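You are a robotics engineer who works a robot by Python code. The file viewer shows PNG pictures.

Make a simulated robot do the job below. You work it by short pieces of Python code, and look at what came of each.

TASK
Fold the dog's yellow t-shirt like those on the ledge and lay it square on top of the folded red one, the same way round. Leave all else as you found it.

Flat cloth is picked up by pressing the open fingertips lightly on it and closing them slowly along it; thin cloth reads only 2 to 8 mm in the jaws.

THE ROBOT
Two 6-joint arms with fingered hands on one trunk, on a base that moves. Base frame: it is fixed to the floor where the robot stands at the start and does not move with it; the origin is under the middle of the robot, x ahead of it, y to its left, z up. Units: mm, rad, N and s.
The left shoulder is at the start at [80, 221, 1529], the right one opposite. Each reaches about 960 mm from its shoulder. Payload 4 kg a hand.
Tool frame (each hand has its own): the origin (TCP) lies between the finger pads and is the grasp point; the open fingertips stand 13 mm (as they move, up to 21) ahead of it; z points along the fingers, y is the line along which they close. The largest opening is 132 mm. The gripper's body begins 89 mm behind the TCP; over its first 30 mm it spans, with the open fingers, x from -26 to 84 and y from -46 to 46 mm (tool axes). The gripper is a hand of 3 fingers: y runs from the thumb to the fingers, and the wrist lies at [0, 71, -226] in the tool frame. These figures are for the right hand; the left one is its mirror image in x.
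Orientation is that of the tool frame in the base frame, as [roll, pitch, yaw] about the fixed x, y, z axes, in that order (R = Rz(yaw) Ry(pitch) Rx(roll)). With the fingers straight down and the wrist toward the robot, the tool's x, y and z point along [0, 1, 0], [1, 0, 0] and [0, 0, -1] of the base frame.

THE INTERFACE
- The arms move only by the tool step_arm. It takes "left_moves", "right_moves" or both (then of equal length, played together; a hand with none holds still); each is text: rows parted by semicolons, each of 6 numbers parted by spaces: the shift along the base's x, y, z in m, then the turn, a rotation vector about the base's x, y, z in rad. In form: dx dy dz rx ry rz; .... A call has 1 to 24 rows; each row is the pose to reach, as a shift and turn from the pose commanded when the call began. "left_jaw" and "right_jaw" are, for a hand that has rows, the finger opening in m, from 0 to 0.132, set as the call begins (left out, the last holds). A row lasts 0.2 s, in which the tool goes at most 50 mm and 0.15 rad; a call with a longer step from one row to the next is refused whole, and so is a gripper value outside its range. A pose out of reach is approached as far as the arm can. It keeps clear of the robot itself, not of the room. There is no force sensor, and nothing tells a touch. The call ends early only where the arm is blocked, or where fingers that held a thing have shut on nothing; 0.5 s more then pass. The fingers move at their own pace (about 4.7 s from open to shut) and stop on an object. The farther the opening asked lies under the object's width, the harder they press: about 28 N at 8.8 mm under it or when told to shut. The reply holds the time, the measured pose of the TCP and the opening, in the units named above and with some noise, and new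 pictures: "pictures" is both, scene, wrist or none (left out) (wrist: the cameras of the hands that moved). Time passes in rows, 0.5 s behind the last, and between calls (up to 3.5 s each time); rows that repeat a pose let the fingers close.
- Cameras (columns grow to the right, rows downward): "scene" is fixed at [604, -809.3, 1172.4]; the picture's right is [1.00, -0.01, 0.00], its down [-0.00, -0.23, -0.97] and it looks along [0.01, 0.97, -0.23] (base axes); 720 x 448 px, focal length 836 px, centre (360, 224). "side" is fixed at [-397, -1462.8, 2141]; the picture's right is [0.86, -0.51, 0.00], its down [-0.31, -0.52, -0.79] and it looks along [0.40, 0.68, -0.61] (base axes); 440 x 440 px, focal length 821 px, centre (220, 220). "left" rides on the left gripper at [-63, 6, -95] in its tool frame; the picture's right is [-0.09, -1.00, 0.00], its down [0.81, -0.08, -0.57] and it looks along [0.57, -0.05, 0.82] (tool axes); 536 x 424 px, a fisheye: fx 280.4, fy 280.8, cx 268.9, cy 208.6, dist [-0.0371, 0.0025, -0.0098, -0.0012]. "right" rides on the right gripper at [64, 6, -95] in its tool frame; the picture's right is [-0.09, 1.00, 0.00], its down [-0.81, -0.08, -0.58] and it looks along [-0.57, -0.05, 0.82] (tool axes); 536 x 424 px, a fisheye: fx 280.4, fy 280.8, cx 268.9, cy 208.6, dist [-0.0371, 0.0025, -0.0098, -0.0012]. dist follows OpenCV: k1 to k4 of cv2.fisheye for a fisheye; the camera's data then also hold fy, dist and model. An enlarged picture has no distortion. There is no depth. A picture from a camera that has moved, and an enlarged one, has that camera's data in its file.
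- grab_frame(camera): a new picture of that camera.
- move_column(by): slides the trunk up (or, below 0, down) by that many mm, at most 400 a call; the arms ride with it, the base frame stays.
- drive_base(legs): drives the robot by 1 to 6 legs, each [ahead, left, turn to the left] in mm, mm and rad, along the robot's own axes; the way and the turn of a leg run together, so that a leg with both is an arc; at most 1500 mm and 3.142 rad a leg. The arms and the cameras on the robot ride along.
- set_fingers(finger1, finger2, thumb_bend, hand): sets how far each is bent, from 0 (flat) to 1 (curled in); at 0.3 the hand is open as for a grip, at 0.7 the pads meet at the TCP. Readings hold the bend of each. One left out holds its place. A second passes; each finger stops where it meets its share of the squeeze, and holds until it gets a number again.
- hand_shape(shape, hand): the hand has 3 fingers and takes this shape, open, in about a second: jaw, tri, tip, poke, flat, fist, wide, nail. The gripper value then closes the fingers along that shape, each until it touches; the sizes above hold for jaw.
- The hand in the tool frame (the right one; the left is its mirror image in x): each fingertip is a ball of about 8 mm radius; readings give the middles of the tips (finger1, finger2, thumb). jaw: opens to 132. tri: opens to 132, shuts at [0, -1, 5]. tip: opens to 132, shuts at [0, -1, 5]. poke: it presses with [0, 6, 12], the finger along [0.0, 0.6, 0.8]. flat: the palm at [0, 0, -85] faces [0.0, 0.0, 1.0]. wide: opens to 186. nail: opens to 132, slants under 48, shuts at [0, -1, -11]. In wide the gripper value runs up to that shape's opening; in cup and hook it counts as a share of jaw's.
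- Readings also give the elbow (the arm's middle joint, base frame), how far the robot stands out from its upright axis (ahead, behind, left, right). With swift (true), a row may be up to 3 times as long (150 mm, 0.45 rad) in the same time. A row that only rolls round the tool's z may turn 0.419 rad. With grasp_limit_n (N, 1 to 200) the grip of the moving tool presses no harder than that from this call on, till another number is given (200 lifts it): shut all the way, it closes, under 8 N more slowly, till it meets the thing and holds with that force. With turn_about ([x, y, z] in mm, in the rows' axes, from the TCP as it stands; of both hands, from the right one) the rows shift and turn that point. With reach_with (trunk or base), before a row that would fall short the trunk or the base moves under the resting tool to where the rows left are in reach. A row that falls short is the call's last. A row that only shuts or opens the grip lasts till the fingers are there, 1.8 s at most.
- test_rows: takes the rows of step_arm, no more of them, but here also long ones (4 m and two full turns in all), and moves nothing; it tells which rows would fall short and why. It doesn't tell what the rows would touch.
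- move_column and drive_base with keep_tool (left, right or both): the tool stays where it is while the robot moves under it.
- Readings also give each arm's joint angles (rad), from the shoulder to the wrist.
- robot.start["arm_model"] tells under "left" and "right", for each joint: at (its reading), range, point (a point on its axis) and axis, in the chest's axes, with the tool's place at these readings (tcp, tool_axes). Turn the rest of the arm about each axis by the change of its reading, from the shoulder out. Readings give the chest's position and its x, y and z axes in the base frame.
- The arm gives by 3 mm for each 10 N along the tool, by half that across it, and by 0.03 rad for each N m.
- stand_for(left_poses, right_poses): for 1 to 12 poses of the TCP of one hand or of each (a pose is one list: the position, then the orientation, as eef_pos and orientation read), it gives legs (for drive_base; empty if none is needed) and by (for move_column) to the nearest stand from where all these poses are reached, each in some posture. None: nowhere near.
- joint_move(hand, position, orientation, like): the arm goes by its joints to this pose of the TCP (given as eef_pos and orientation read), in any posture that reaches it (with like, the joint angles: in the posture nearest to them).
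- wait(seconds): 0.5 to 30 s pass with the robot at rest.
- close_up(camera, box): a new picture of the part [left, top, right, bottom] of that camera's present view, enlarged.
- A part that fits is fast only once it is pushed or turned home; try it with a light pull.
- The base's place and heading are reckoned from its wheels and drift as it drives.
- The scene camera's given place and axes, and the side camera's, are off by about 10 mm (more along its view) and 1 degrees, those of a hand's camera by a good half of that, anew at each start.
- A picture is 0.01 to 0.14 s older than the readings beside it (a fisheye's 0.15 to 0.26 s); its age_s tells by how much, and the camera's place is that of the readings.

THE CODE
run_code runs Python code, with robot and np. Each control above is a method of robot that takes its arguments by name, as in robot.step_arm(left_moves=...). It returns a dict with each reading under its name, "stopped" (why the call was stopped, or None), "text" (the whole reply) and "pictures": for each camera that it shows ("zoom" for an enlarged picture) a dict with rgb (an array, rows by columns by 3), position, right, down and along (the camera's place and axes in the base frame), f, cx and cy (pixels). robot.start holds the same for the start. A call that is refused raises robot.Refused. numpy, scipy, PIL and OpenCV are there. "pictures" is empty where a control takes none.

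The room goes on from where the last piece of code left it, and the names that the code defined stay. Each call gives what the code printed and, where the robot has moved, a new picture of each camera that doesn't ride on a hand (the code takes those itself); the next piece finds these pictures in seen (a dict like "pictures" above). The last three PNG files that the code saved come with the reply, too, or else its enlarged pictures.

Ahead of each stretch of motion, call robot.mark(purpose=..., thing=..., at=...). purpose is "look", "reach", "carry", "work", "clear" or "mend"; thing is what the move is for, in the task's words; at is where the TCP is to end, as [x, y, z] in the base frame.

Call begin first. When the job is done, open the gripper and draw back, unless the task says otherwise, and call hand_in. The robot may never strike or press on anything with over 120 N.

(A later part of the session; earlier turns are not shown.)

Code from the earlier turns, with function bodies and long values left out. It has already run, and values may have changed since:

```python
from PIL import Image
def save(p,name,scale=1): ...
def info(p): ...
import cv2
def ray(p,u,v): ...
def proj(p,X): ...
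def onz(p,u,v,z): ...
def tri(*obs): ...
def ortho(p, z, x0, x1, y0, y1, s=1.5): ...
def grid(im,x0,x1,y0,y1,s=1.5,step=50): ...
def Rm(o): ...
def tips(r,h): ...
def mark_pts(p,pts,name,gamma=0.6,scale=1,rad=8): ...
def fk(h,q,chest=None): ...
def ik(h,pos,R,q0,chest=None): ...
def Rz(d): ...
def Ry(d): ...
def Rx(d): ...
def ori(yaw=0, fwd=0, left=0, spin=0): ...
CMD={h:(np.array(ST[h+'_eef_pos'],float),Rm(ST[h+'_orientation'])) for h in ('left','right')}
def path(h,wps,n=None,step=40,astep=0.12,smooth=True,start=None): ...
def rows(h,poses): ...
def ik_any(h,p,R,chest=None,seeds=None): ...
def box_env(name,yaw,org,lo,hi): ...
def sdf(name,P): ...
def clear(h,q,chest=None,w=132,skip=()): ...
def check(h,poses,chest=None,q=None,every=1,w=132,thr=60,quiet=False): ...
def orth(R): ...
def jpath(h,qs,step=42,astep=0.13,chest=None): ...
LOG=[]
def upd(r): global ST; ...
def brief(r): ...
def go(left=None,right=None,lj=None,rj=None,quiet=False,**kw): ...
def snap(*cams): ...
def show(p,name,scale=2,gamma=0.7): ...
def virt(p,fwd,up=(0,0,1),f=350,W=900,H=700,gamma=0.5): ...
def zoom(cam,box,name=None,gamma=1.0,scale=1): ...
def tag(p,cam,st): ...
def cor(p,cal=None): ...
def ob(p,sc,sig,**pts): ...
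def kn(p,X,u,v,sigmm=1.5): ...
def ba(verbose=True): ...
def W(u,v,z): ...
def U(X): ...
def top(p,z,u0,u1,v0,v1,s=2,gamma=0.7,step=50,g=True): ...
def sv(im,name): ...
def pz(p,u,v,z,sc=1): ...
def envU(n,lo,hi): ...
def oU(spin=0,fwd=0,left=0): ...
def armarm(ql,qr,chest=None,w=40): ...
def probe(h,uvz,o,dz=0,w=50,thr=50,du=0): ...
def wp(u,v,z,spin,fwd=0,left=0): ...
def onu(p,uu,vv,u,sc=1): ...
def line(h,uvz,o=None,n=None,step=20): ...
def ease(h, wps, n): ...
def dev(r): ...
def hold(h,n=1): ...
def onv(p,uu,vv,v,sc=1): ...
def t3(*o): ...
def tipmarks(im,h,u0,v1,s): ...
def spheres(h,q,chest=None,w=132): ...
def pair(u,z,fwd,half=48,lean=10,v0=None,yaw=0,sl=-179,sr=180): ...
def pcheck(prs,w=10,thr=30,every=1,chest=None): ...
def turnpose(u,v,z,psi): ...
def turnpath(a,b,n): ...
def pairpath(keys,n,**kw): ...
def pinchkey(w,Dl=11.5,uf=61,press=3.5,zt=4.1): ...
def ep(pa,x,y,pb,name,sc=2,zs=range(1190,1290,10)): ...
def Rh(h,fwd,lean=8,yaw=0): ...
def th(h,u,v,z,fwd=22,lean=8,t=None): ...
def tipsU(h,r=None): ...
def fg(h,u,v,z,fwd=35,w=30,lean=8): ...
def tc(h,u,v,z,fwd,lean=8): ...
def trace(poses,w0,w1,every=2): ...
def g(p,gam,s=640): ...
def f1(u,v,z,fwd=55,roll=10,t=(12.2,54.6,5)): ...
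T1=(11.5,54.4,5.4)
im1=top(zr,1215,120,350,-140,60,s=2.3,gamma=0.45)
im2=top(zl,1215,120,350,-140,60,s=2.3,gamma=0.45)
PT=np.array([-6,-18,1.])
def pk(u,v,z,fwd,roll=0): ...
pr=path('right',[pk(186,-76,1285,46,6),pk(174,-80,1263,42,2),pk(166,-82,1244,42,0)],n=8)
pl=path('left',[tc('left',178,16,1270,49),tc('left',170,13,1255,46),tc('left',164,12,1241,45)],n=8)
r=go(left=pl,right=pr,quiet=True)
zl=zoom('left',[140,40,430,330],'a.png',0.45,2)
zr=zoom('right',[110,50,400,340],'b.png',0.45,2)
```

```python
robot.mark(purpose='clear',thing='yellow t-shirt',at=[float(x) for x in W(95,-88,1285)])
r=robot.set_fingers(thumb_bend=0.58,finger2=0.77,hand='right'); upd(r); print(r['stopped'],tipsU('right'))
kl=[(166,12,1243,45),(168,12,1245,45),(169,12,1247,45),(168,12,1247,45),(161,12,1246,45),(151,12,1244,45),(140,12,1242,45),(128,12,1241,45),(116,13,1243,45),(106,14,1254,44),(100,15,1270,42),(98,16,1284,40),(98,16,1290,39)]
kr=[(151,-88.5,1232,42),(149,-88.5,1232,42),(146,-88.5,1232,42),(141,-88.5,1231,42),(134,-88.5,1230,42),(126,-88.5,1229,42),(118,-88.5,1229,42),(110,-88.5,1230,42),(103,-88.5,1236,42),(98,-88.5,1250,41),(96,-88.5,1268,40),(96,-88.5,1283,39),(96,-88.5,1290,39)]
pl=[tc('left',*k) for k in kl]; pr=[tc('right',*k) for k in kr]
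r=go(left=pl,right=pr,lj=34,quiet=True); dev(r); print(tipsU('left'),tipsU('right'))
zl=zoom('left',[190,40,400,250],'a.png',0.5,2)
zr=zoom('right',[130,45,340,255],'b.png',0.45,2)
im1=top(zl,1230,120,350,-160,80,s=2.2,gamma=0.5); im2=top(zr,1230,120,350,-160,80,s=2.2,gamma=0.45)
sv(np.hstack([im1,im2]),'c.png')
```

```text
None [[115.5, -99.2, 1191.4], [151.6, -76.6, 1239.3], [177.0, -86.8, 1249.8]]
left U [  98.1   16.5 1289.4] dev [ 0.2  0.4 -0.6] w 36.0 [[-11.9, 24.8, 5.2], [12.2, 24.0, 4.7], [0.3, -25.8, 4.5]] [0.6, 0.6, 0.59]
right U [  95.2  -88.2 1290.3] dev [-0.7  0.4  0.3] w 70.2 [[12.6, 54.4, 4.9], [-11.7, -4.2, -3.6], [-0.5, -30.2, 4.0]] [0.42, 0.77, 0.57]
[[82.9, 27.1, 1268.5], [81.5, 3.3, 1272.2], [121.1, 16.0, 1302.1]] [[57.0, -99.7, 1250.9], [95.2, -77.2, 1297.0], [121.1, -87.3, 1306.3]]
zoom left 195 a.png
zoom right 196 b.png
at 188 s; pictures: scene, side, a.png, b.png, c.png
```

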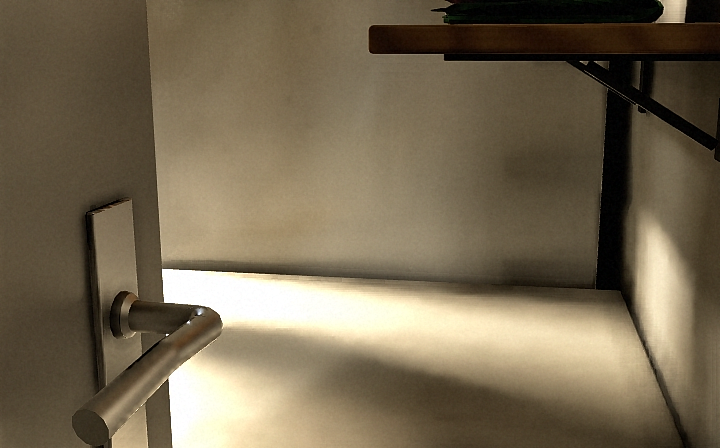

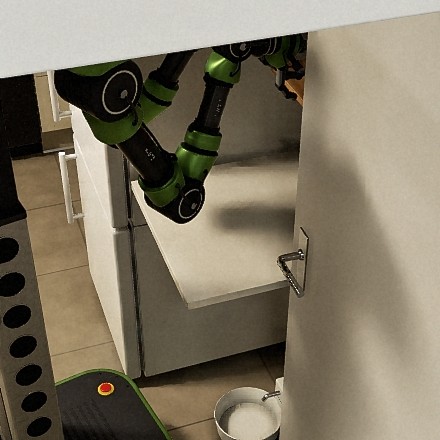

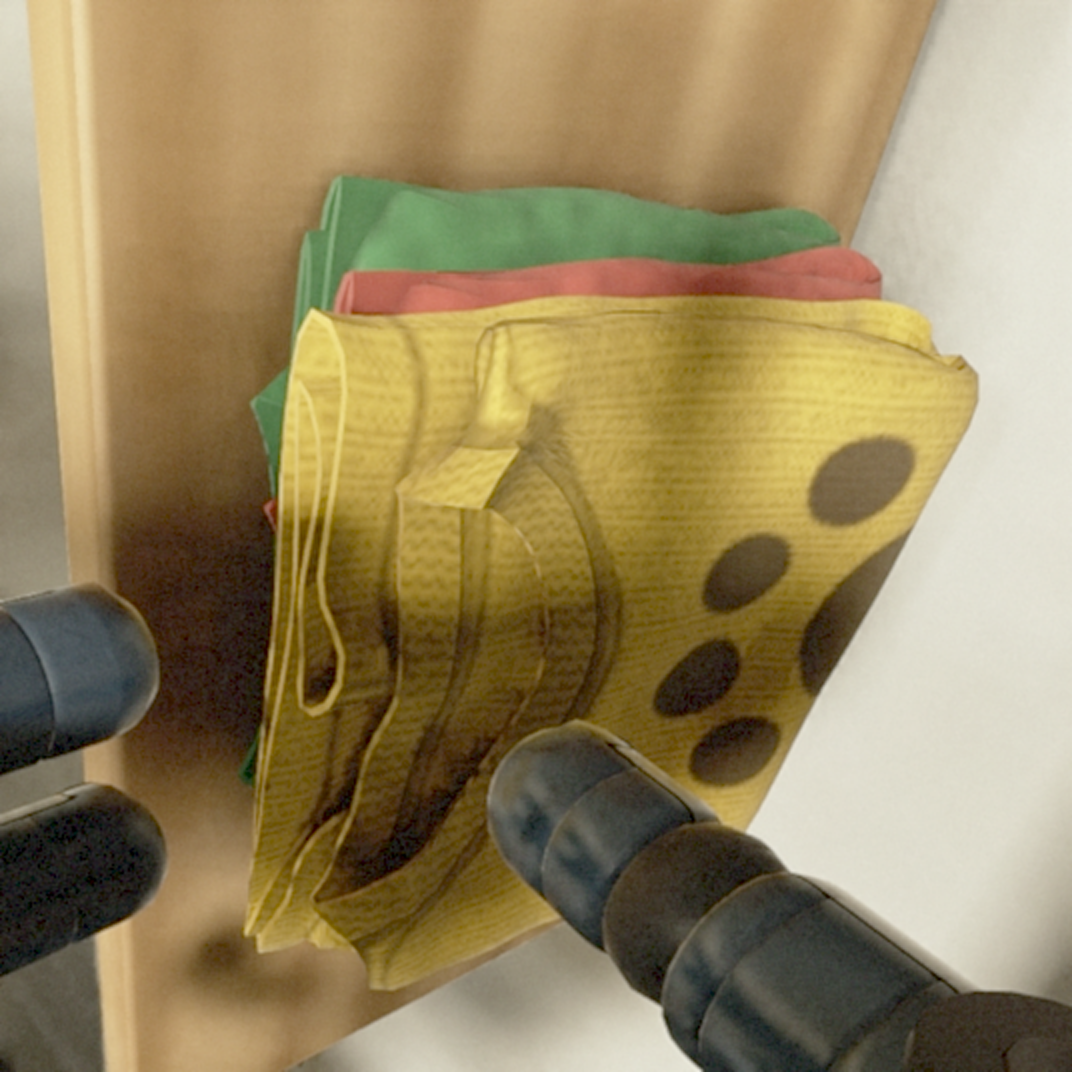

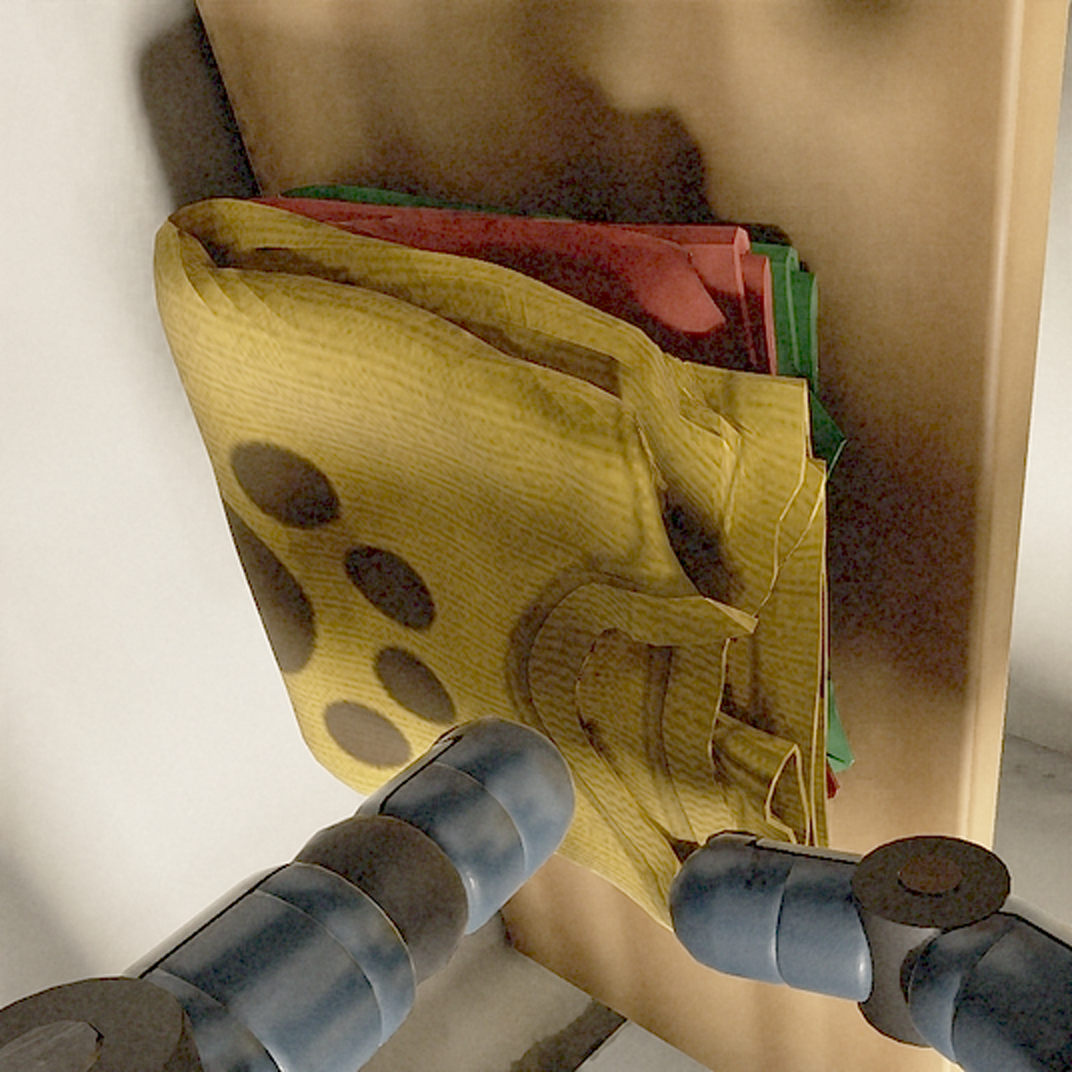

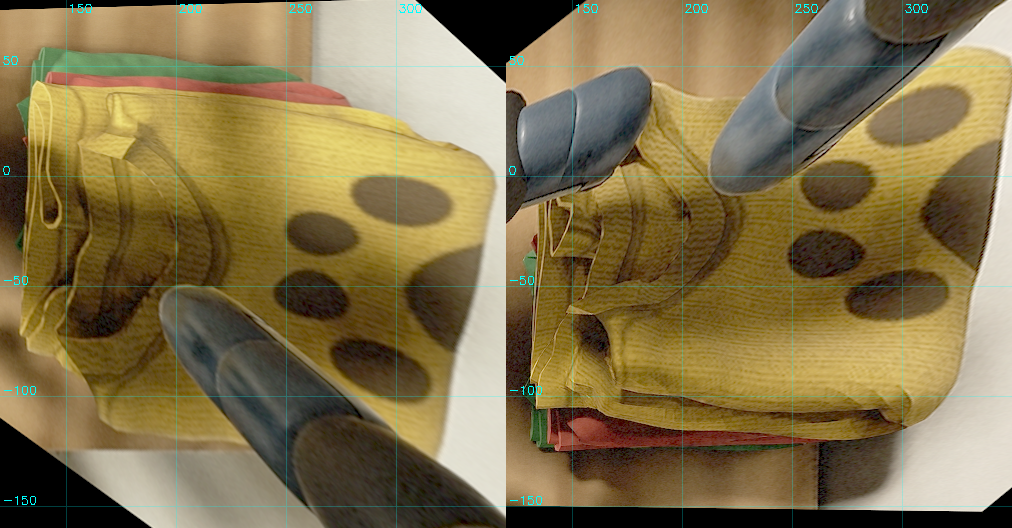

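```python
P={'toe1':((861,481),(367,735)),'toe2':((747,574),(414,685)),'toe3':((697,678),(390,587)),'toe4':((736,751),(285,485)),'neck_in':((548,630),(578,690)),'colRtip':((315,900),(755,625)),'shR':((385,990),(620,398)),'hemR':((260,948),(805,380)),'hemR2':((247,932),(825,462)),'loop':((315,714),(797,745)),'redtipL':((267,505),(832,795)),'greentipL':((252,403),(852,765)),'greentipR':((243,777),(846,440))}
for k,(a,b) in P.items(): print(k,t3((zl,*a,2),(zr,*b,2)))
for nm,(x,y) in dict(hemL=(313,310),shL=(492,325),colL=(398,488),sideL1=(600,297),sideL2=(860,300),sideL3=(928,318),apexL=(978,378),redL=(345,272),redLfar=(882,280),redmid=(600,260)).items(): print(nm,[pz(zl,x,y,z,2).tolist() for z in (1200,1212,1222,1235,1245)])
for nm,(x,y) in dict(s1=(640,332),s2=(480,260),s3=(300,213),s4=(215,198),apexR=(155,255),redc=(742,228),redfar=(255,198),redmid=(500,213)).items(): print(nm,[pz(zr,x,y,z,2).tolist() for z in (1200,1212,1222,1235,1245)])
```

```text
toe1 (array([ 270.6,    1.4, 1246.5]), [0.8, 0.8])
toe2 (array([ 249.8,  -17.9, 1240.3]), [0.7, 0.7])
toe3 (array([ 247.7,  -44.7, 1238.6]), [1.0, 1.0])
toe4 (array([ 265.5,  -68.2, 1244.9]), [0.6, 0.6])
neck_in (array([ 203.5,  -25.2, 1227.8]), [0.6, 0.6])
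colRtip (array([ 142.6,  -64.9, 1235.3]), [0.6, 0.6])
shR (array([ 162.8, -101.4, 1238.4]), [0.6, 0.6])
hemR (array([ 144.5,  -98.5, 1214.6]), [0.6, 0.6])
hemR2 (array([ 138.8,  -87.2, 1217.8]), [0.8, 0.8])
loop (array([ 146.9,  -29.1, 1223.2]), [0.7, 0.7])
redtipL (array([1.5170e+02, 1.1000e+00, 1.2024e+03]), [1.6, 1.6])
greentipL (array([ 161. ,   10.5, 1181.9]), [1.1, 1.1])
greentipR (array([ 158.1,  -74.2, 1185. ]), [0.4, 0.4])
hemL [[159.0, 32.3, 1200.0], [150.2, 36.7, 1212.0], [142.8, 40.4, 1222.0], [133.2, 45.2, 1235.0], [125.8, 48.8, 1245.0]]
shL [[200.4, 25.7, 1200.0], [188.4, 30.6, 1212.0], [178.5, 34.7, 1222.0], [165.6, 40.0, 1235.0], [155.6, 44.1, 1245.0]]
colL [[181.9, -2.3, 1200.0], [171.4, 4.7, 1212.0], [162.6, 10.5, 1222.0], [151.1, 18.1, 1235.0], [142.3, 24.0, 1245.0]]
sideL1 [[228.9, 27.9, 1200.0], [214.8, 32.7, 1212.0], [203.1, 36.6, 1222.0], [187.8, 41.7, 1235.0], [176.1, 45.7, 1245.0]]
sideL2 [[325.2, 18.5, 1200.0], [303.9, 23.9, 1212.0], [286.2, 28.5, 1222.0], [263.2, 34.3, 1235.0], [245.5, 38.9, 1245.0]]
sideL3 [[362.4, 10.6, 1200.0], [338.4, 16.6, 1212.0], [318.4, 21.6, 1222.0], [292.3, 28.2, 1235.0], [272.3, 33.2, 1245.0]]
apexL [[407.3, -10.9, 1200.0], [379.9, -3.2, 1212.0], [357.1, 3.1, 1222.0], [327.4, 11.4, 1235.0], [304.6, 17.8, 1245.0]]
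redL [[165.0, 37.5, 1200.0], [155.7, 41.5, 1212.0], [148.0, 44.9, 1222.0], [137.9, 49.2, 1235.0], [130.2, 52.6, 1245.0]]
redLfar [[332.0, 22.4, 1200.0], [310.2, 27.6, 1212.0], [292.1, 31.9, 1222.0], [268.5, 37.4, 1235.0], [250.4, 41.7, 1245.0]]
redmid [[226.5, 34.7, 1200.0], [212.6, 39.0, 1212.0], [201.1, 42.5, 1222.0], [186.0, 47.1, 1235.0], [174.4, 50.6, 1245.0]]
s1 [[195.4, -94.5, 1200.0], [183.4, -100.0, 1212.0], [173.4, -104.5, 1222.0], [160.4, -110.4, 1235.0], [150.4, -114.9, 1245.0]]
s2 [[238.5, -103.3, 1200.0], [223.3, -108.1, 1212.0], [210.7, -112.1, 1222.0], [194.2, -117.3, 1235.0], [181.6, -121.3, 1245.0]]
s3 [[299.6, -107.6, 1200.0], [279.9, -112.1, 1212.0], [263.5, -115.8, 1222.0], [242.2, -120.7, 1235.0], [225.8, -124.4, 1245.0]]
s4 [[335.1, -108.3, 1200.0], [312.8, -112.8, 1212.0], [294.2, -116.5, 1222.0], [270.1, -121.3, 1235.0], [251.5, -124.9, 1245.0]]
apexR [[378.4, -91.5, 1200.0], [352.9, -97.1, 1212.0], [331.7, -101.9, 1222.0], [304.0, -108.0, 1235.0], [282.8, -112.7, 1245.0]]
redc [[167.8, -114.8, 1200.0], [157.8, -118.8, 1212.0], [149.5, -122.1, 1222.0], [138.7, -126.3, 1235.0], [130.4, -129.6, 1245.0]]
redfar [[316.7, -109.5, 1200.0], [295.8, -113.9, 1212.0], [278.3, -117.5, 1222.0], [255.6, -122.2, 1235.0], [238.2, -125.8, 1245.0]]
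redmid [[228.9, -112.7, 1200.0], [214.5, -116.8, 1212.0], [202.4, -120.2, 1222.0], [186.7, -124.7, 1235.0], [174.7, -128.1, 1245.0]]
at 188 s; pictures: none, as the robot has not moved
```

```python
za=zoom('left',[285,85,395,215]); zb=zoom('right',[150,75,270,215])
from scipy.ndimage import gaussian_filter as gf
def hmap(pa,pb,u0,u1,v0,v1,zs,s=2,win=12):
    C=[]
    for z in zs:
        A=np.log(top(pa,z,u0,u1,v0,v1,s=s,gamma=1,g=False).astype('float32')[...,:2].mean(-1)+8); B=np.log(top(pb,z,u0,u1,v0,v1,s=s,gamma=1,g=False).astype('float32')[...,:2].mean(-1)+8)
        A=gf(A,0.8)-gf(A,5);B=gf(B,0.8)-gf(B,5)
        C.append(gf(A*B,win)/np.sqrt(gf(A*A,win)*gf(B*B,win)+1e-9))
    C=np.array(C); return np.array(zs)[C.argmax(0)],C.max(0)
zs=np.arange(1215,1262,1.0)
Z,Cc=hmap(za,zb,200,330,-115,35,zs)
print('     ',[200+10*j for j in range(13)])
for i in range(0,300,20): print(35-i/2,' '.join(('%4d'%(Z[i,j]-1200) if Cc[i,j]>0.3 else '   .') for j in range(0,260,20)))
show(za,'a.png',2,0.55); show(zb,'b.png',2,0.5)
```

```text
zoom left 197 None
zoom right 198 None
      [200, 210, 220, 230, 240, 250, 260, 270, 280, 290, 300, 310, 320]
35.0    .    .    .    .    .   48   48    .    .    .    .   21   21
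25.0    .    .    .    .    .    .    .    .    .    .    .   21   21
15.0   20   20    .   60   53    .    .    .    .    .    .    .   21
5.0   20   20   51    .    .   61   61    .    .    .    .    .   40
-5.0   20   20   51    .    .    .   45   46   48   48    .    .   38
-15.0   57    .    .    .   54   26   25   26   47    .    .    .   37
-25.0    .    .    .    .   40   40   40   26   26   26    .    .   36
-35.0    .    .    .   51   38   39   23   24   26   26    .   38   37
-45.0    .    .    .   51   39   39   23   49   49    .    .   38   37
-55.0    .    .   58   58   39   39   39    .   49    .    .   38   38
-65.0    .    .    .    .    .    .    .    .    .    .    .   38   37
-75.0    .    .    .    .    .   44   44   47    .    .    .    .   33
-85.0    .    .    .    .    .    .    .   47    .    .    .    .   31
-95.0   32    .    .    .    .    .    .    .    .    .    .    .    .
-105.0   22   23    .    .   46   51    .   29    .    .    .    .    .
at 188 s; pictures: a.png, b.png
```

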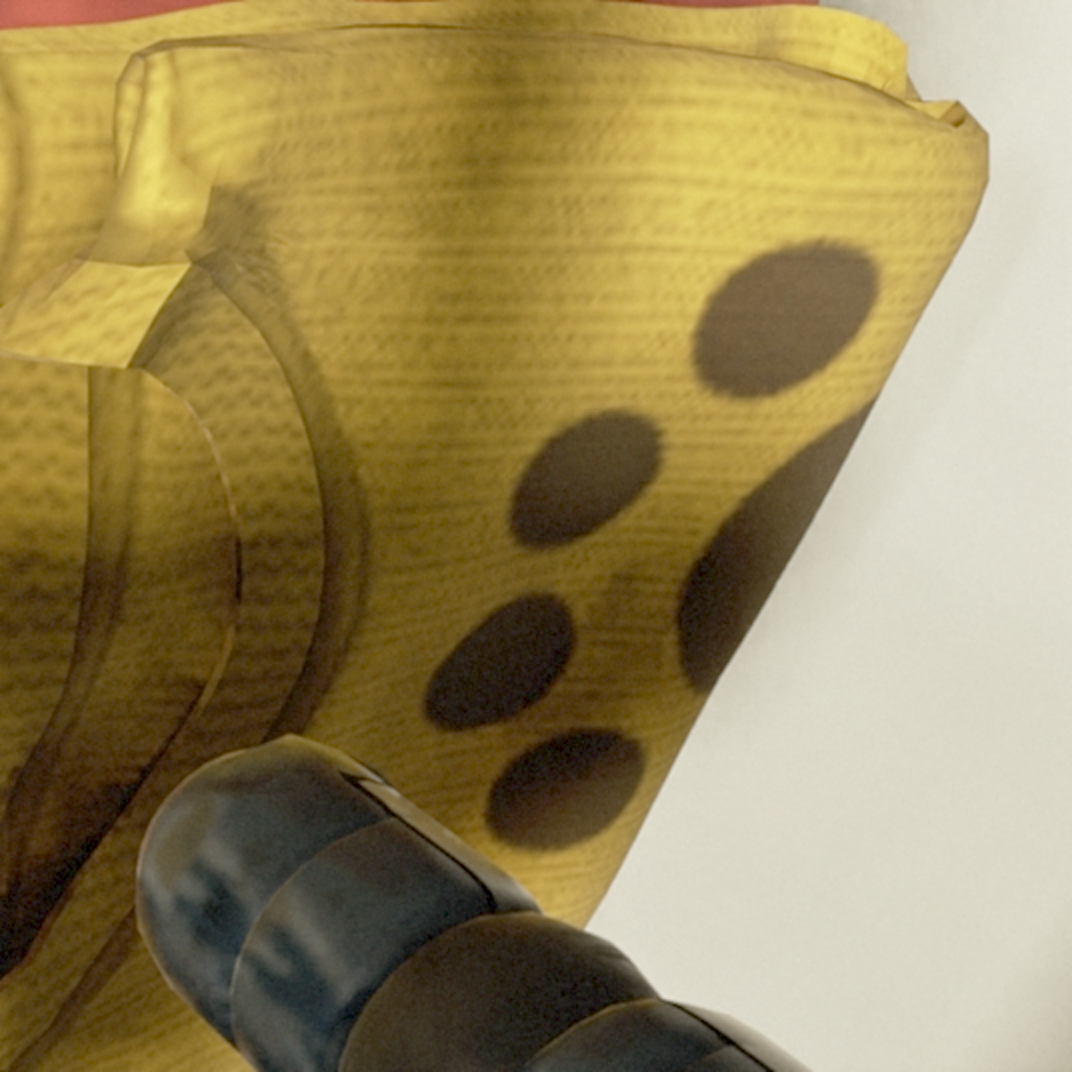

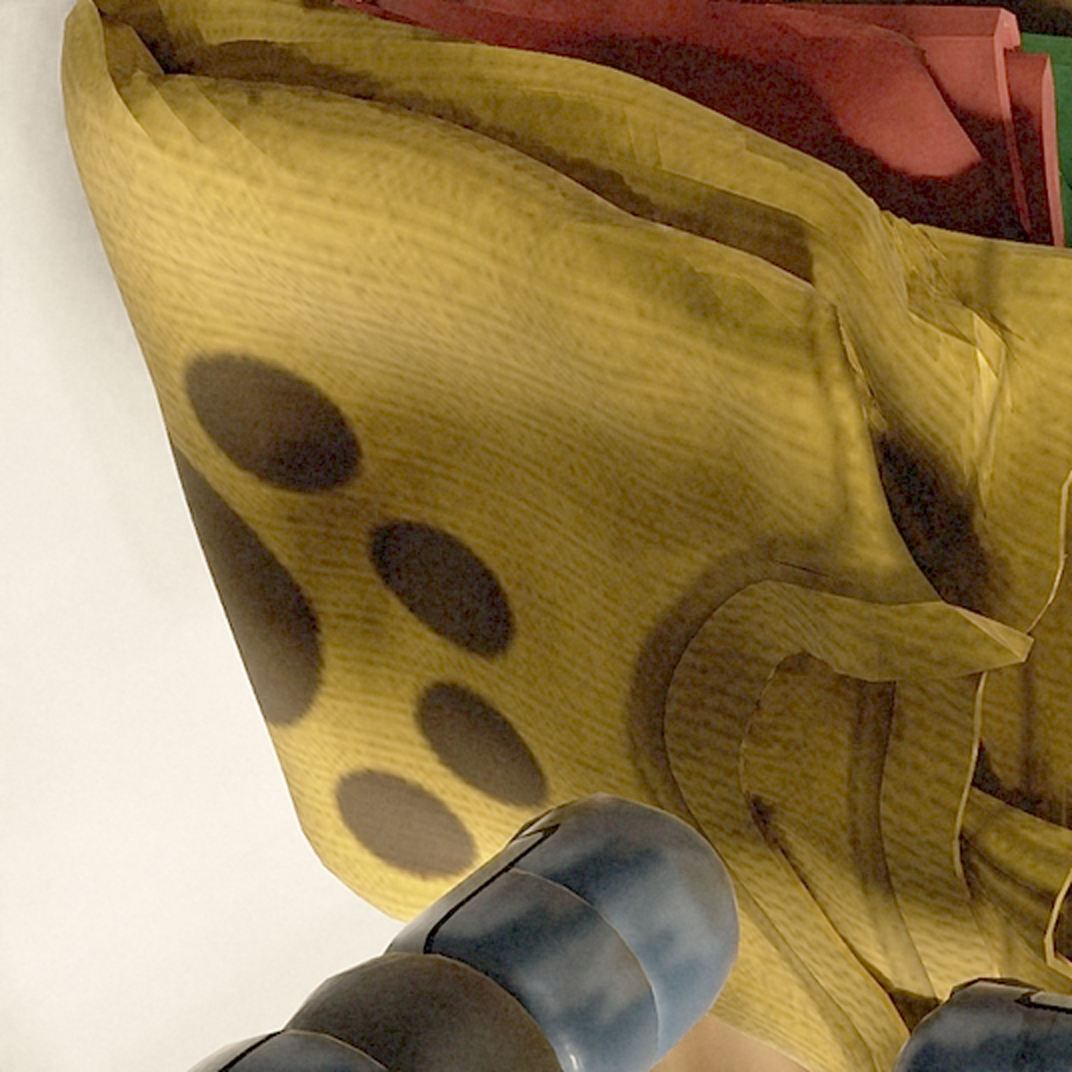

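```python
ids=[p['id'] for p in LOG[85:122] if p.get('cam')=='scene']; print([(i,round(LOG[i]['f'])) for i in ids])
ims=[]
for i in ids[-8:]:
    a=np.ascontiguousarray((255*(np.asarray(LOG[i]['rgb'])/255.)**0.7).astype('uint8'))
    for z in (860,880,900):
        uv=proj(cor(LOG[i]),np.array([W(u,-105,z) for u in (-60,200)])); cv2.line(a,tuple(int(x) for x in uv[0]),tuple(int(x) for x in uv[1]),(255,0,0),1)
    cv2.putText(a,str(i),(10,30),0,1,(0,255,255),2); ims.append(cv2.resize(a,(540,336)))
while len(ims)%2: ims.append(ims[0]*0)
Image.fromarray(np.vstack([np.hstack(ims[i:i+2]) for i in range(0,len(ims),2)])).save('c.png')
```

```text
[(86, 2675), (90, 2203), (91, 2203), (94, 2315), (97, 3745), (98, 3745), (101, 3745), (104, 6809), (109, 2315), (112, 4406), (115, 4406), (118, 2341), (121, 1338)]
at 188 s; pictures: c.png
```

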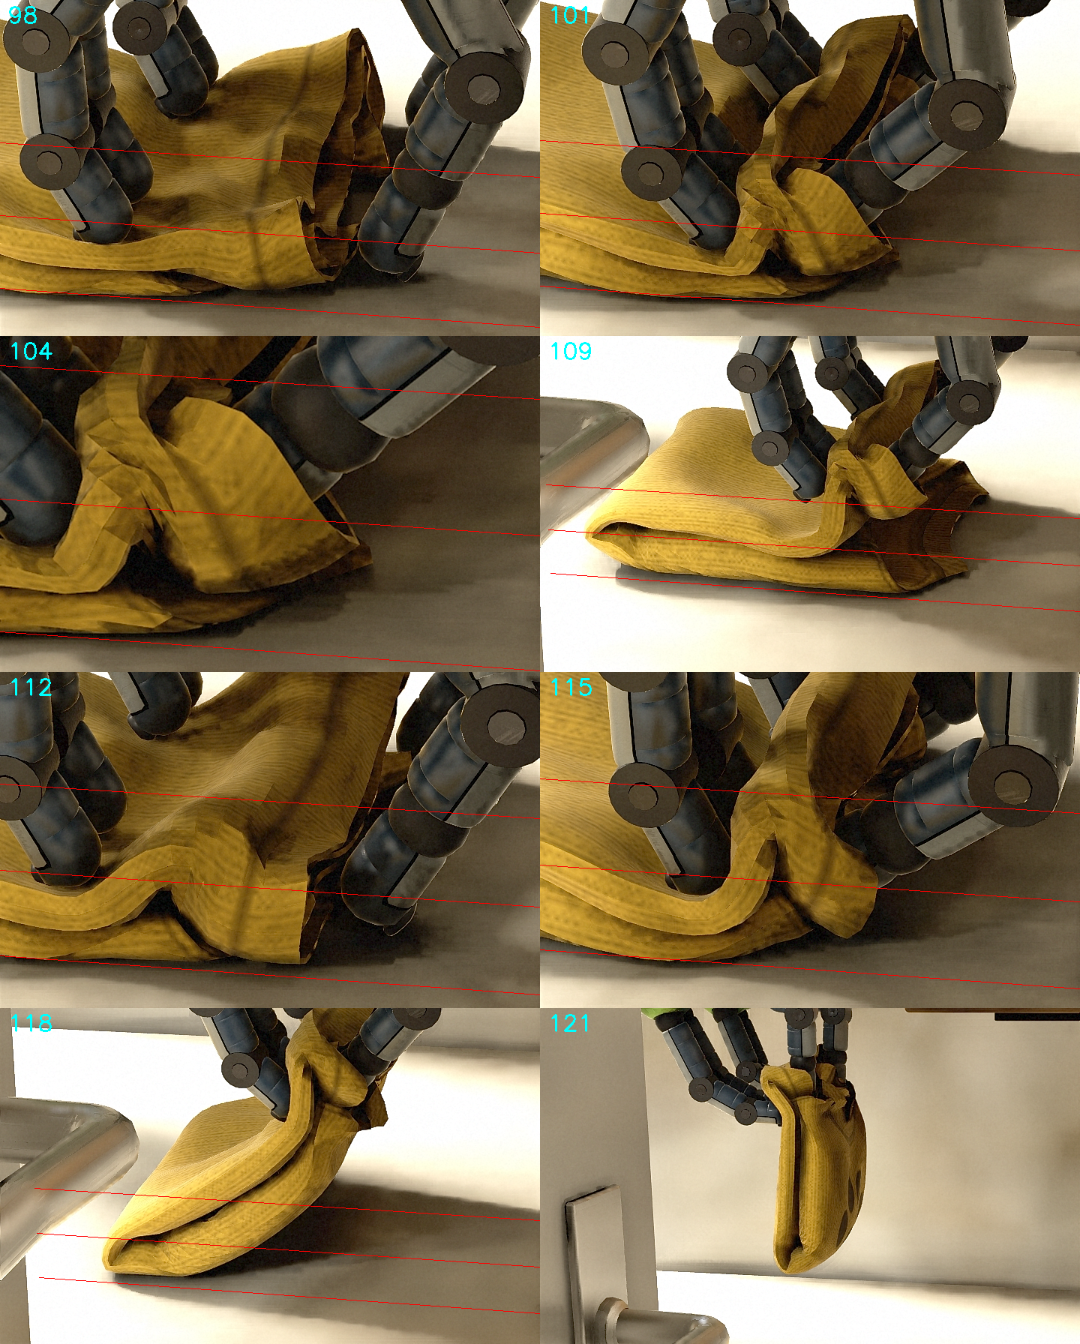

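```python
VL,VR=4,-86
pl=path('left',[tc('left',130,12,1303,47),tc('left',220,6,1300,57),fg('left',296,VL,1270,59,34),fg('left',300,VL,1256,59,34)],n=12)
pr=path('right',[tc('right',125,-87,1305,47),tc('right',218,-86,1300,57),fg('right',294,VR,1270,59,34),fg('right',298,VR,1256,59,34)],n=12)
for z in (1246,1239,1235,1234,1235,1240,1250,1262):
    pl.append(fg('left',300,VL,z,59,34)); pr.append(fg('right',298,VR,z,59,34))
for i,(p,R) in enumerate(pr[:12]): print(i,U(p+R@np.array([12,max(25,54.4-2.8*(i+1)),5.])).round())
pcheck(list(zip(pl,pr)),w=34,every=3,thr=45)
t=robot.test_rows(left_moves=rows('left',pl),right_moves=rows('right',pr)); print(t['text'][:60])
```

```text
0 [  73.  -99. 1259.]
1 [  91.  -98. 1265.]
2 [ 110.  -98. 1266.]
3 [ 132.  -97. 1266.]
4 [ 156.  -97. 1267.]
5 [ 181.  -97. 1267.]
6 [ 204.  -97. 1267.]
7 [ 228.  -97. 1269.]
8 [ 254.  -97. 1270.]
9 [ 277.  -98. 1271.]
10 [ 293.  -98. 1270.]
11 [ 299.  -98. 1255.]
0 [ 110.   14. 1298.] [-0.47  0.49  2.1  -0.2  -1.15 -2.92] [-0.26  0.38  2.32 -0.35 -1.28 -2.89] (27, 'clip', 'clip') {} {}
3 [ 159.    9. 1302.] [-0.46  0.5   1.96 -0.22 -0.89 -2.9 ] [-0.23  0.37  2.21 -0.36 -1.02 -2.86] (21, 'clip', 'clip') {} {}
6 [ 221.    6. 1300.] [-0.44  0.56  1.75 -0.26 -0.63 -2.86] [-0.18  0.41  2.02 -0.37 -0.76 -2.82] (17, 'clip', 'clip') {} {}
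9 [ 288.    5. 1297.] [-0.41  0.69  1.47 -0.28 -0.46 -2.82] [-0.13  0.52  1.79 -0.36 -0.61 -2.8 ] (17, 'clip', 'clip') {} {}
12 [ 309.    5. 1270.] [-0.4   0.71  1.35 -0.35 -0.34 -2.75] [-0.12  0.52  1.68 -0.41 -0.5  -2.74] (17, 'clip', 'clip') {'pile': (23, 'finger'), 'wallF': (34, 'finger')} {'pile': (24, 'finger'), 'wallF': (36, 'finger')}
15 [ 309.    5. 1258.] [-0.4   0.7   1.33 -0.37 -0.32 -2.72] [-0.12  0.51  1.67 -0.43 -0.48 -2.71] (17, 'clip', 'clip') {'pile': (11, 'finger'), 'wallF': (34, 'finger')} {'pile': (12, 'finger'), 'wallF': (36, 'finger')}
18 [ 309.    5. 1274.] [-0.4   0.71  1.35 -0.34 -0.35 -2.75] [-0.12  0.53  1.68 -0.4  -0.51 -2.75] (17, 'clip', 'clip') {'pile': (27, 'finger'), 'wallF': (34, 'finger')} {'pile': (28, 'finger'), 'wallF': (36, 'finger')}
19 [ 309.    5. 1286.] [-0.4   0.73  1.37 -0.32 -0.38 -2.78] [-0.12  0.55  1.7  -0.38 -0.54 -2.77] (17, 'clip', 'clip') {'pile': (39, 'finger'), 'wallF': (34, 'finger')} {'pile': (40, 'finger'), 'wallF': (36, 'finger')}
every row is in reach
left fingertips at the last pose, as n
at 188 s; pictures: scene, side
```

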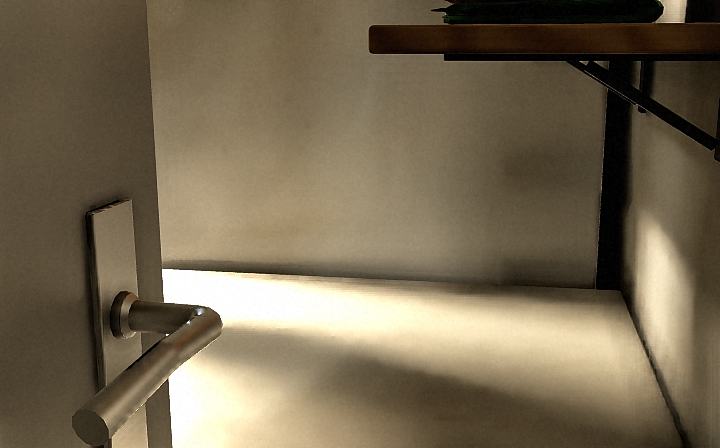

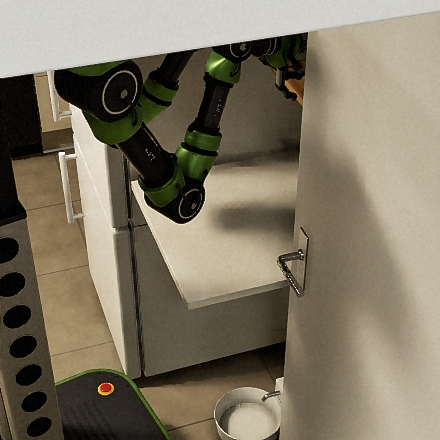

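```python
robot.mark(purpose='work',thing="yellow t-shirt's fold, patted flat",at=[float(x) for x in pr[15][0]])
r=go(left=pl,right=pr,rj=34,quiet=True); dev(r)
assert not r['stopped']
pl=path('left',[tc('left',288,5,1305,58),tc('left',200,9,1315,52),tc('left',120,14,1312,42),tc('left',85,18,1308,38)],n=12)
pr=path('right',[tc('right',286,-86,1305,58),tc('right',200,-88,1315,52),tc('right',120,-92,1312,42),tc('right',85,-96,1308,38)],n=12)
trace(pl,34,80,every=1)
pcheck(list(zip(pl,pr)),w=80,every=3,thr=45)
```

```text
left U [ 308.8    4.5 1285.1] dev [ 0.  -0.6 -0.8] w 34.8 [[-12.1, 25.2, 7.2], [12.2, 24.0, 4.7], [0.3, -25.8, 4.5]] [0.6, 0.6, 0.59]
right U [ 305.8  -86.2 1286.5] dev [-0.8  0.6  0.5] w 33.6 [[11.7, 25.2, 5.1], [-11.4, 24.1, 6.6], [0.3, -26.1, 3.5]] [0.59, 0.59, 0.6]
0 40 F [ 284.    4. 1275.] T [ 313.    5. 1324.]
1 45 F [ 266.    4. 1279.] T [ 299.    5. 1332.]
2 51 F [ 246.    5. 1280.] T [ 283.    6. 1337.]
3 56 F [ 224.    5. 1281.] T [ 265.    7. 1341.]
4 62 F [ 201.    6. 1280.] T [ 248.    8. 1344.]
5 68 F [ 179.    8. 1279.] T [ 230.    9. 1346.]
6 73 F [ 156.    9. 1278.] T [ 214.   10. 1347.]
7 79 F [ 133.   10. 1276.] T [ 198.   11. 1347.]
8 80 F [ 112.   11. 1276.] T [ 180.   13. 1345.]
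9 80 F [  91.   12. 1276.] T [ 162.   14. 1342.]
10 80 F [  71.   14. 1276.] T [ 144.   16. 1339.]
11 80 F [  50.   16. 1275.] T [ 126.   18. 1335.]
0 [ 295.    5. 1301.] [-0.41  0.71  1.45 -0.28 -0.46 -2.82] [-0.13  0.54  1.76 -0.36 -0.61 -2.8 ] (16, 'clip', 'clip') {'pile': (35, 'finger'), 'wallF': (35, 'finger')} {'pile': (35, 'finger'), 'wallF': (37, 'finger')}
3 [ 241.    7. 1313.] [-0.42  0.64  1.68 -0.22 -0.68 -2.88] [-0.16  0.49  1.96 -0.33 -0.82 -2.85] (18, 'clip', 'clip') {} {}
6 [ 181.   10. 1315.] [-0.44  0.57  1.89 -0.2  -0.91 -2.91] [-0.2   0.45  2.14 -0.32 -1.04 -2.88] (24, 'clip', 'clip') {} {}
9 [ 123.   14. 1312.] [-0.46  0.54  2.06 -0.19 -1.17 -2.93] [-0.23  0.43  2.28 -0.32 -1.29 -2.91] (30, 'clip', 'clip') {} {}
11 [  85.   18. 1308.] [-0.47  0.52  2.16 -0.19 -1.32 -2.93] [-0.26  0.42  2.37 -0.33 -1.45 -2.92] (39, 'clip', 'clip') {} {}
at 193 s; pictures: scene, side
```

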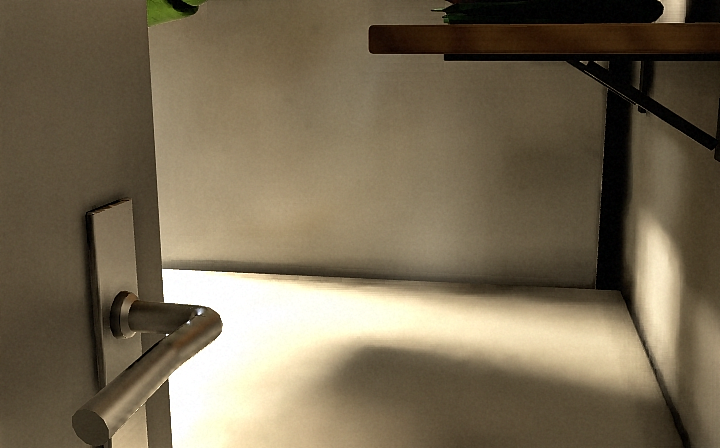

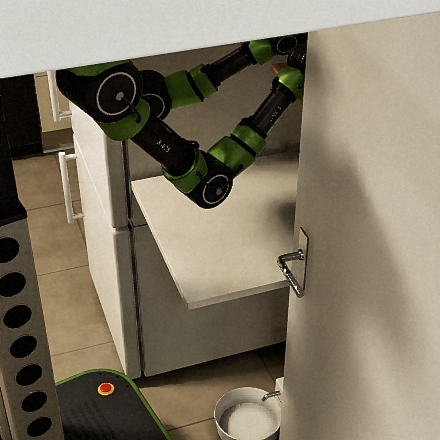

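```python
pl=path('left',[tc('left',288,5,1305,58),tc('left',200,9,1315,52),tc('left',115,14,1312,44),tc('left',45,22,1306,41)],n=13)
pr=path('right',[tc('right',286,-86,1305,58),tc('right',200,-88,1315,52),tc('right',115,-92,1312,44),tc('right',45,-98,1306,41)],n=13)
pcheck(list(zip(pl,pr)),w=85,every=4,thr=45)
t=robot.test_rows(left_moves=rows('left',pl),right_moves=rows('right',pr)); print(t['text'][:40]); assert t['text'].startswith('every row')
robot.mark(purpose='clear',thing='yellow t-shirt',at=[float(x) for x in pr[-1][0]])
r=go(left=pl,right=pr,lj=85,rj=85,quiet=True); dev(r)
zl=zoom('left',[215,65,375,225],'a.png',0.55,2)
zr=zoom('right',[160,65,320,225],'b.png',0.5,2)
im1=top(zl,1230,120,350,-160,80,s=2.2,gamma=0.5); im2=top(zr,1230,120,350,-160,80,s=2.2,gamma=0.45)
sv(np.hstack([im1,im2]),'c.png')
```

```text
0 [ 294.    5. 1302.] [-0.41  0.71  1.46 -0.27 -0.46 -2.83] [-0.13  0.54  1.77 -0.36 -0.62 -2.8 ] (16, 'clip', 'clip') {'pile': (34, 'finger'), 'wallF': (35, 'finger')} {'pile': (34, 'finger'), 'wallF': (37, 'finger')}
4 [ 212.    8. 1315.] [-0.43  0.6   1.79 -0.21 -0.78 -2.9 ] [-0.18  0.46  2.05 -0.33 -0.91 -2.87] (21, 'clip', 'clip') {} {}
8 [ 128.   13. 1313.] [-0.46  0.52  2.06 -0.2  -1.1  -2.92] [-0.24  0.41  2.28 -0.34 -1.22 -2.9 ] (29, 'clip', 'clip') {} {}
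12 [  45.   22. 1306.] [-0.49  0.42  2.31 -0.21 -1.32 -2.94] [-0.32  0.32  2.5  -0.4  -1.43 -2.91] (45, 'clip', 'clip') {} {}
every row is in reach
left fingertips at
left U [  44.8   21.8 1305.1] dev [-0.2 -0.2 -0.9] w 85.2 [[-12.1, 49.2, 5.9], [12.1, 49.8, 6.5], [-0.4, -52.8, 4.2]] [0.44, 0.45, 0.44]
right U [  44.1  -97.2 1306.1] dev [-0.7  1.   0.1] w 85.2 [[11.7, 49.5, 5.6], [-12.7, 49.7, 5.2], [-0.2, -51.7, 3.7]] [0.44, 0.44, 0.44]
zoom left 199 a.png
zoom right 200 b.png
at 196 s; pictures: scene, side, a.png, b.png, c.png
```

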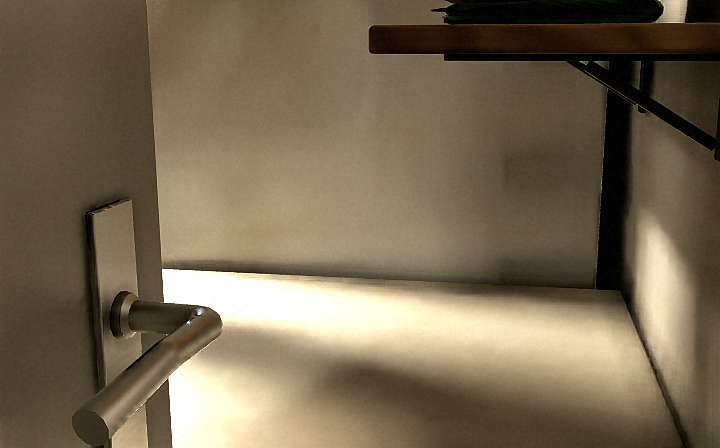

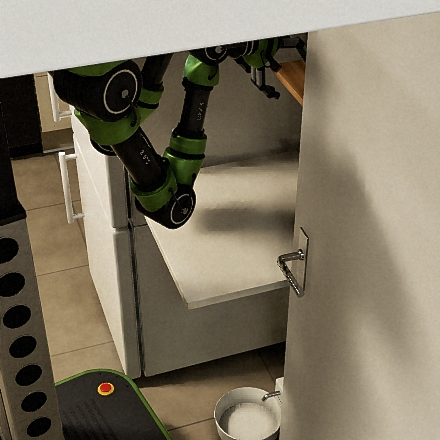

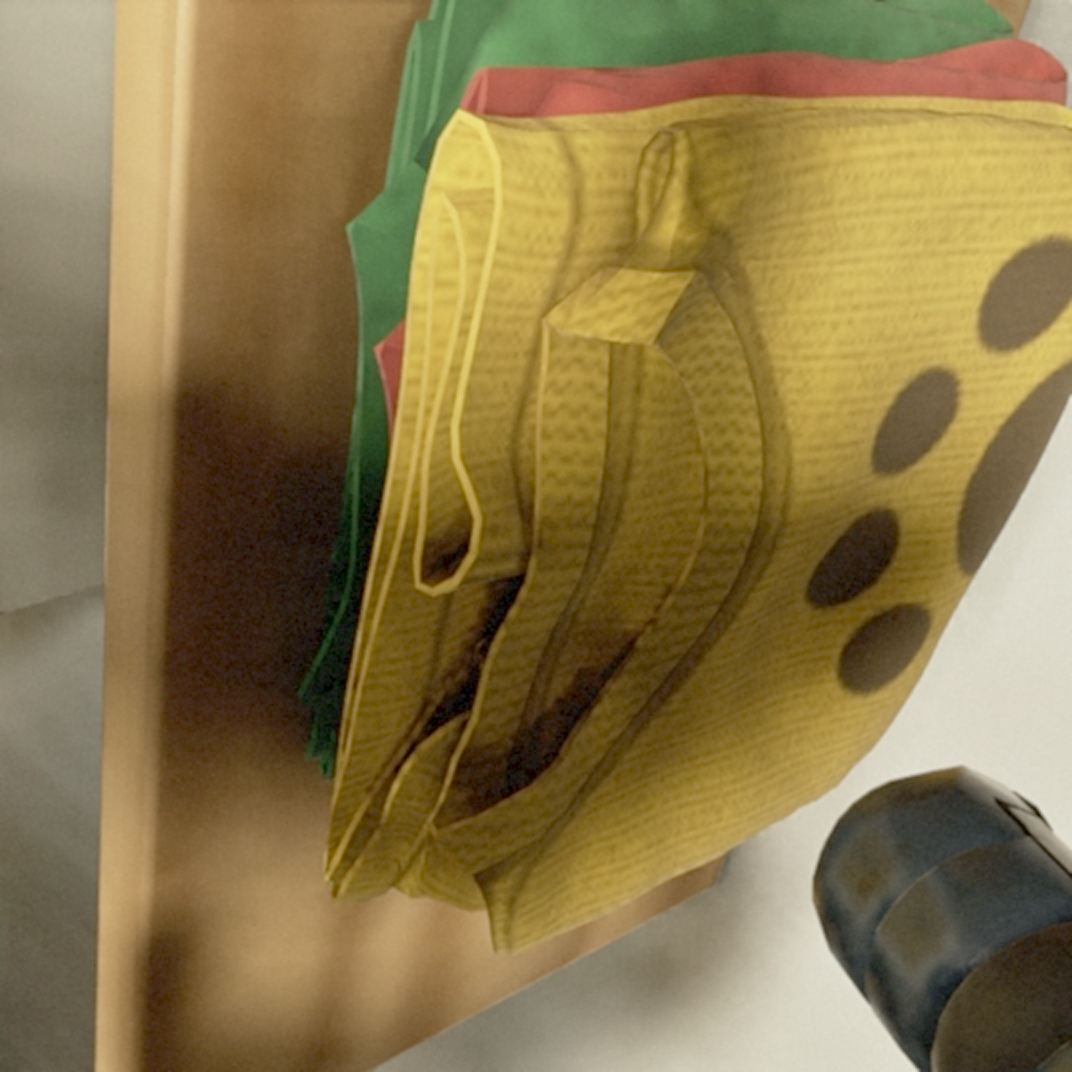

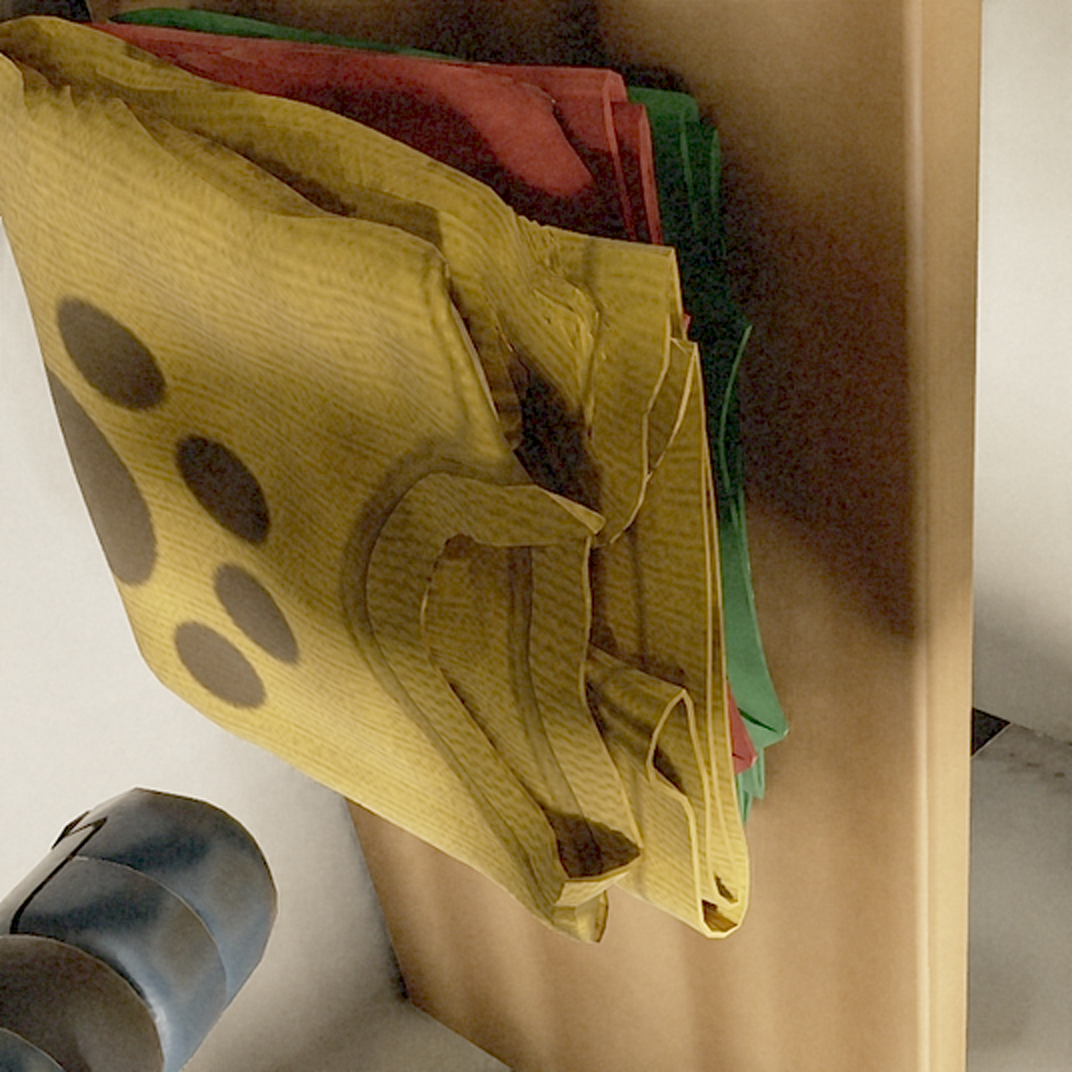

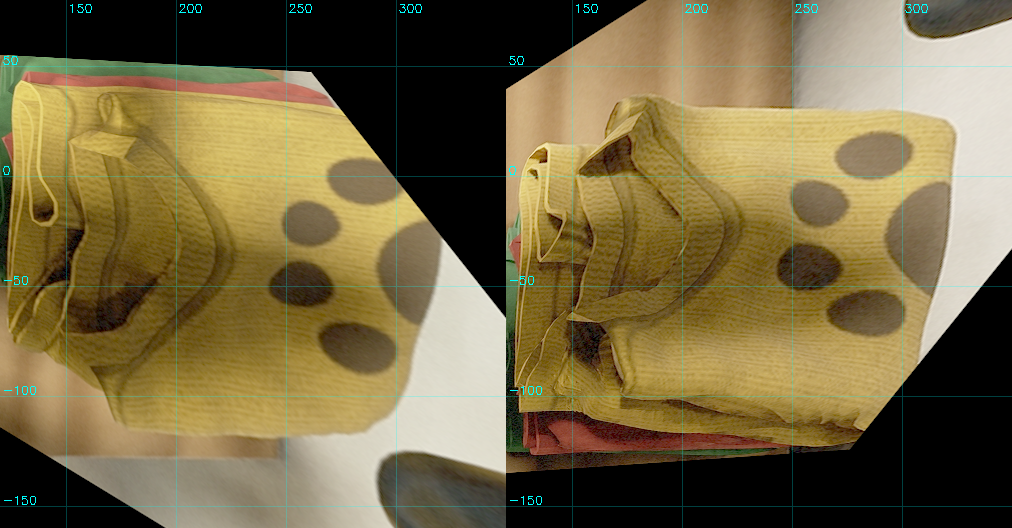

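```python
P={'toe2':((916,420),(256,614)),'toe3':((853,558),(223,489)),'toe4':((884,648),(111,353)),'neck_in':((707,490),(420,620)),'colRtip':((432,828),(603,523)),'shR':((505,950),(440,255)),'hemR':((335,895),(672,248)),'hemL':((462,112),(725,936)),'colL':((547,320),(640,853)),'shL':((667,130),(598,940)),'redtipL':((376,347),(752,765)),'greentipL':((348,228),(787,735)),'greentipR':((298,697),(750,327))}
for k,(a,b) in P.items(): print(k,t3((zl,*a,2),(zr,*b,2)))
zl=zoom('left',[235,45,405,215]); zr=zoom('right',[130,45,300,215])
Image.fromarray(np.hstack([g(zl,.55,700),g(zr,.5,700)])).save('a.png')
im1=top(zl,1228,130,360,-150,70,s=2.2,gamma=0.5); im2=top(zr,1228,130,360,-150,70,s=2.2,gamma=0.45)
sv(np.hstack([im1,im2]),'b.png')
S=snap('scene','side')
a=[np.asarray(LOG[1]['rgb']),np.asarray(S['scene']['rgb'])]; print(a[0].shape)
b=[cv2.resize(np.asarray(p['rgb']).astype('uint8'),(448,448)) for p in (robot.start['pictures']['side'],S['side'])]
Image.fromarray(np.vstack([np.hstack([np.asarray(robot.start['pictures']['scene']['rgb']).astype('uint8'),b[0]]),np.hstack([a[1].astype('uint8'),b[1]])])).save('c.png')
```

```text
toe2 (array([ 252. ,  -17.6, 1234.7]), [0.2, 0.2])
toe3 (array([ 249.5,  -45.1, 1233.7]), [0.4, 0.4])
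toe4 (array([ 267.8,  -68.9, 1237.2]), [0.0, 0.0])
neck_in (array([ 208.6,  -25.3, 1225. ]), [0.6, 0.6])
colRtip (array([ 144. ,  -66.4, 1233.1]), [0.0, 0.0])
shR (array([ 165.6, -102.2, 1236.5]), [0.7, 0.7])
hemR (array([ 145.4,  -98. , 1210.9]), [0.1, 0.1])
hemL (array([ 151.3,   35.9, 1211.2]), [1.5, 1.5])
colL (array([ 160.9,   11.3, 1222.6]), [0.3, 0.3])
shL (array([ 172.9,   36.3, 1227.2]), [0.6, 0.6])
redtipL (array([1.5050e+02, 5.0000e-01, 1.1999e+03]), [0.8, 0.8])
greentipL (array([ 160.3,    9.7, 1179.4]), [0.3, 0.3])
greentipR (array([ 157.1,  -74.5, 1182.6]), [0.4, 0.4])
zoom left 201 None
zoom right 202 None
snap scene 203
snap side 204
(448, 720, 3)
at 196 s; pictures: a.png, b.png, c.png
```

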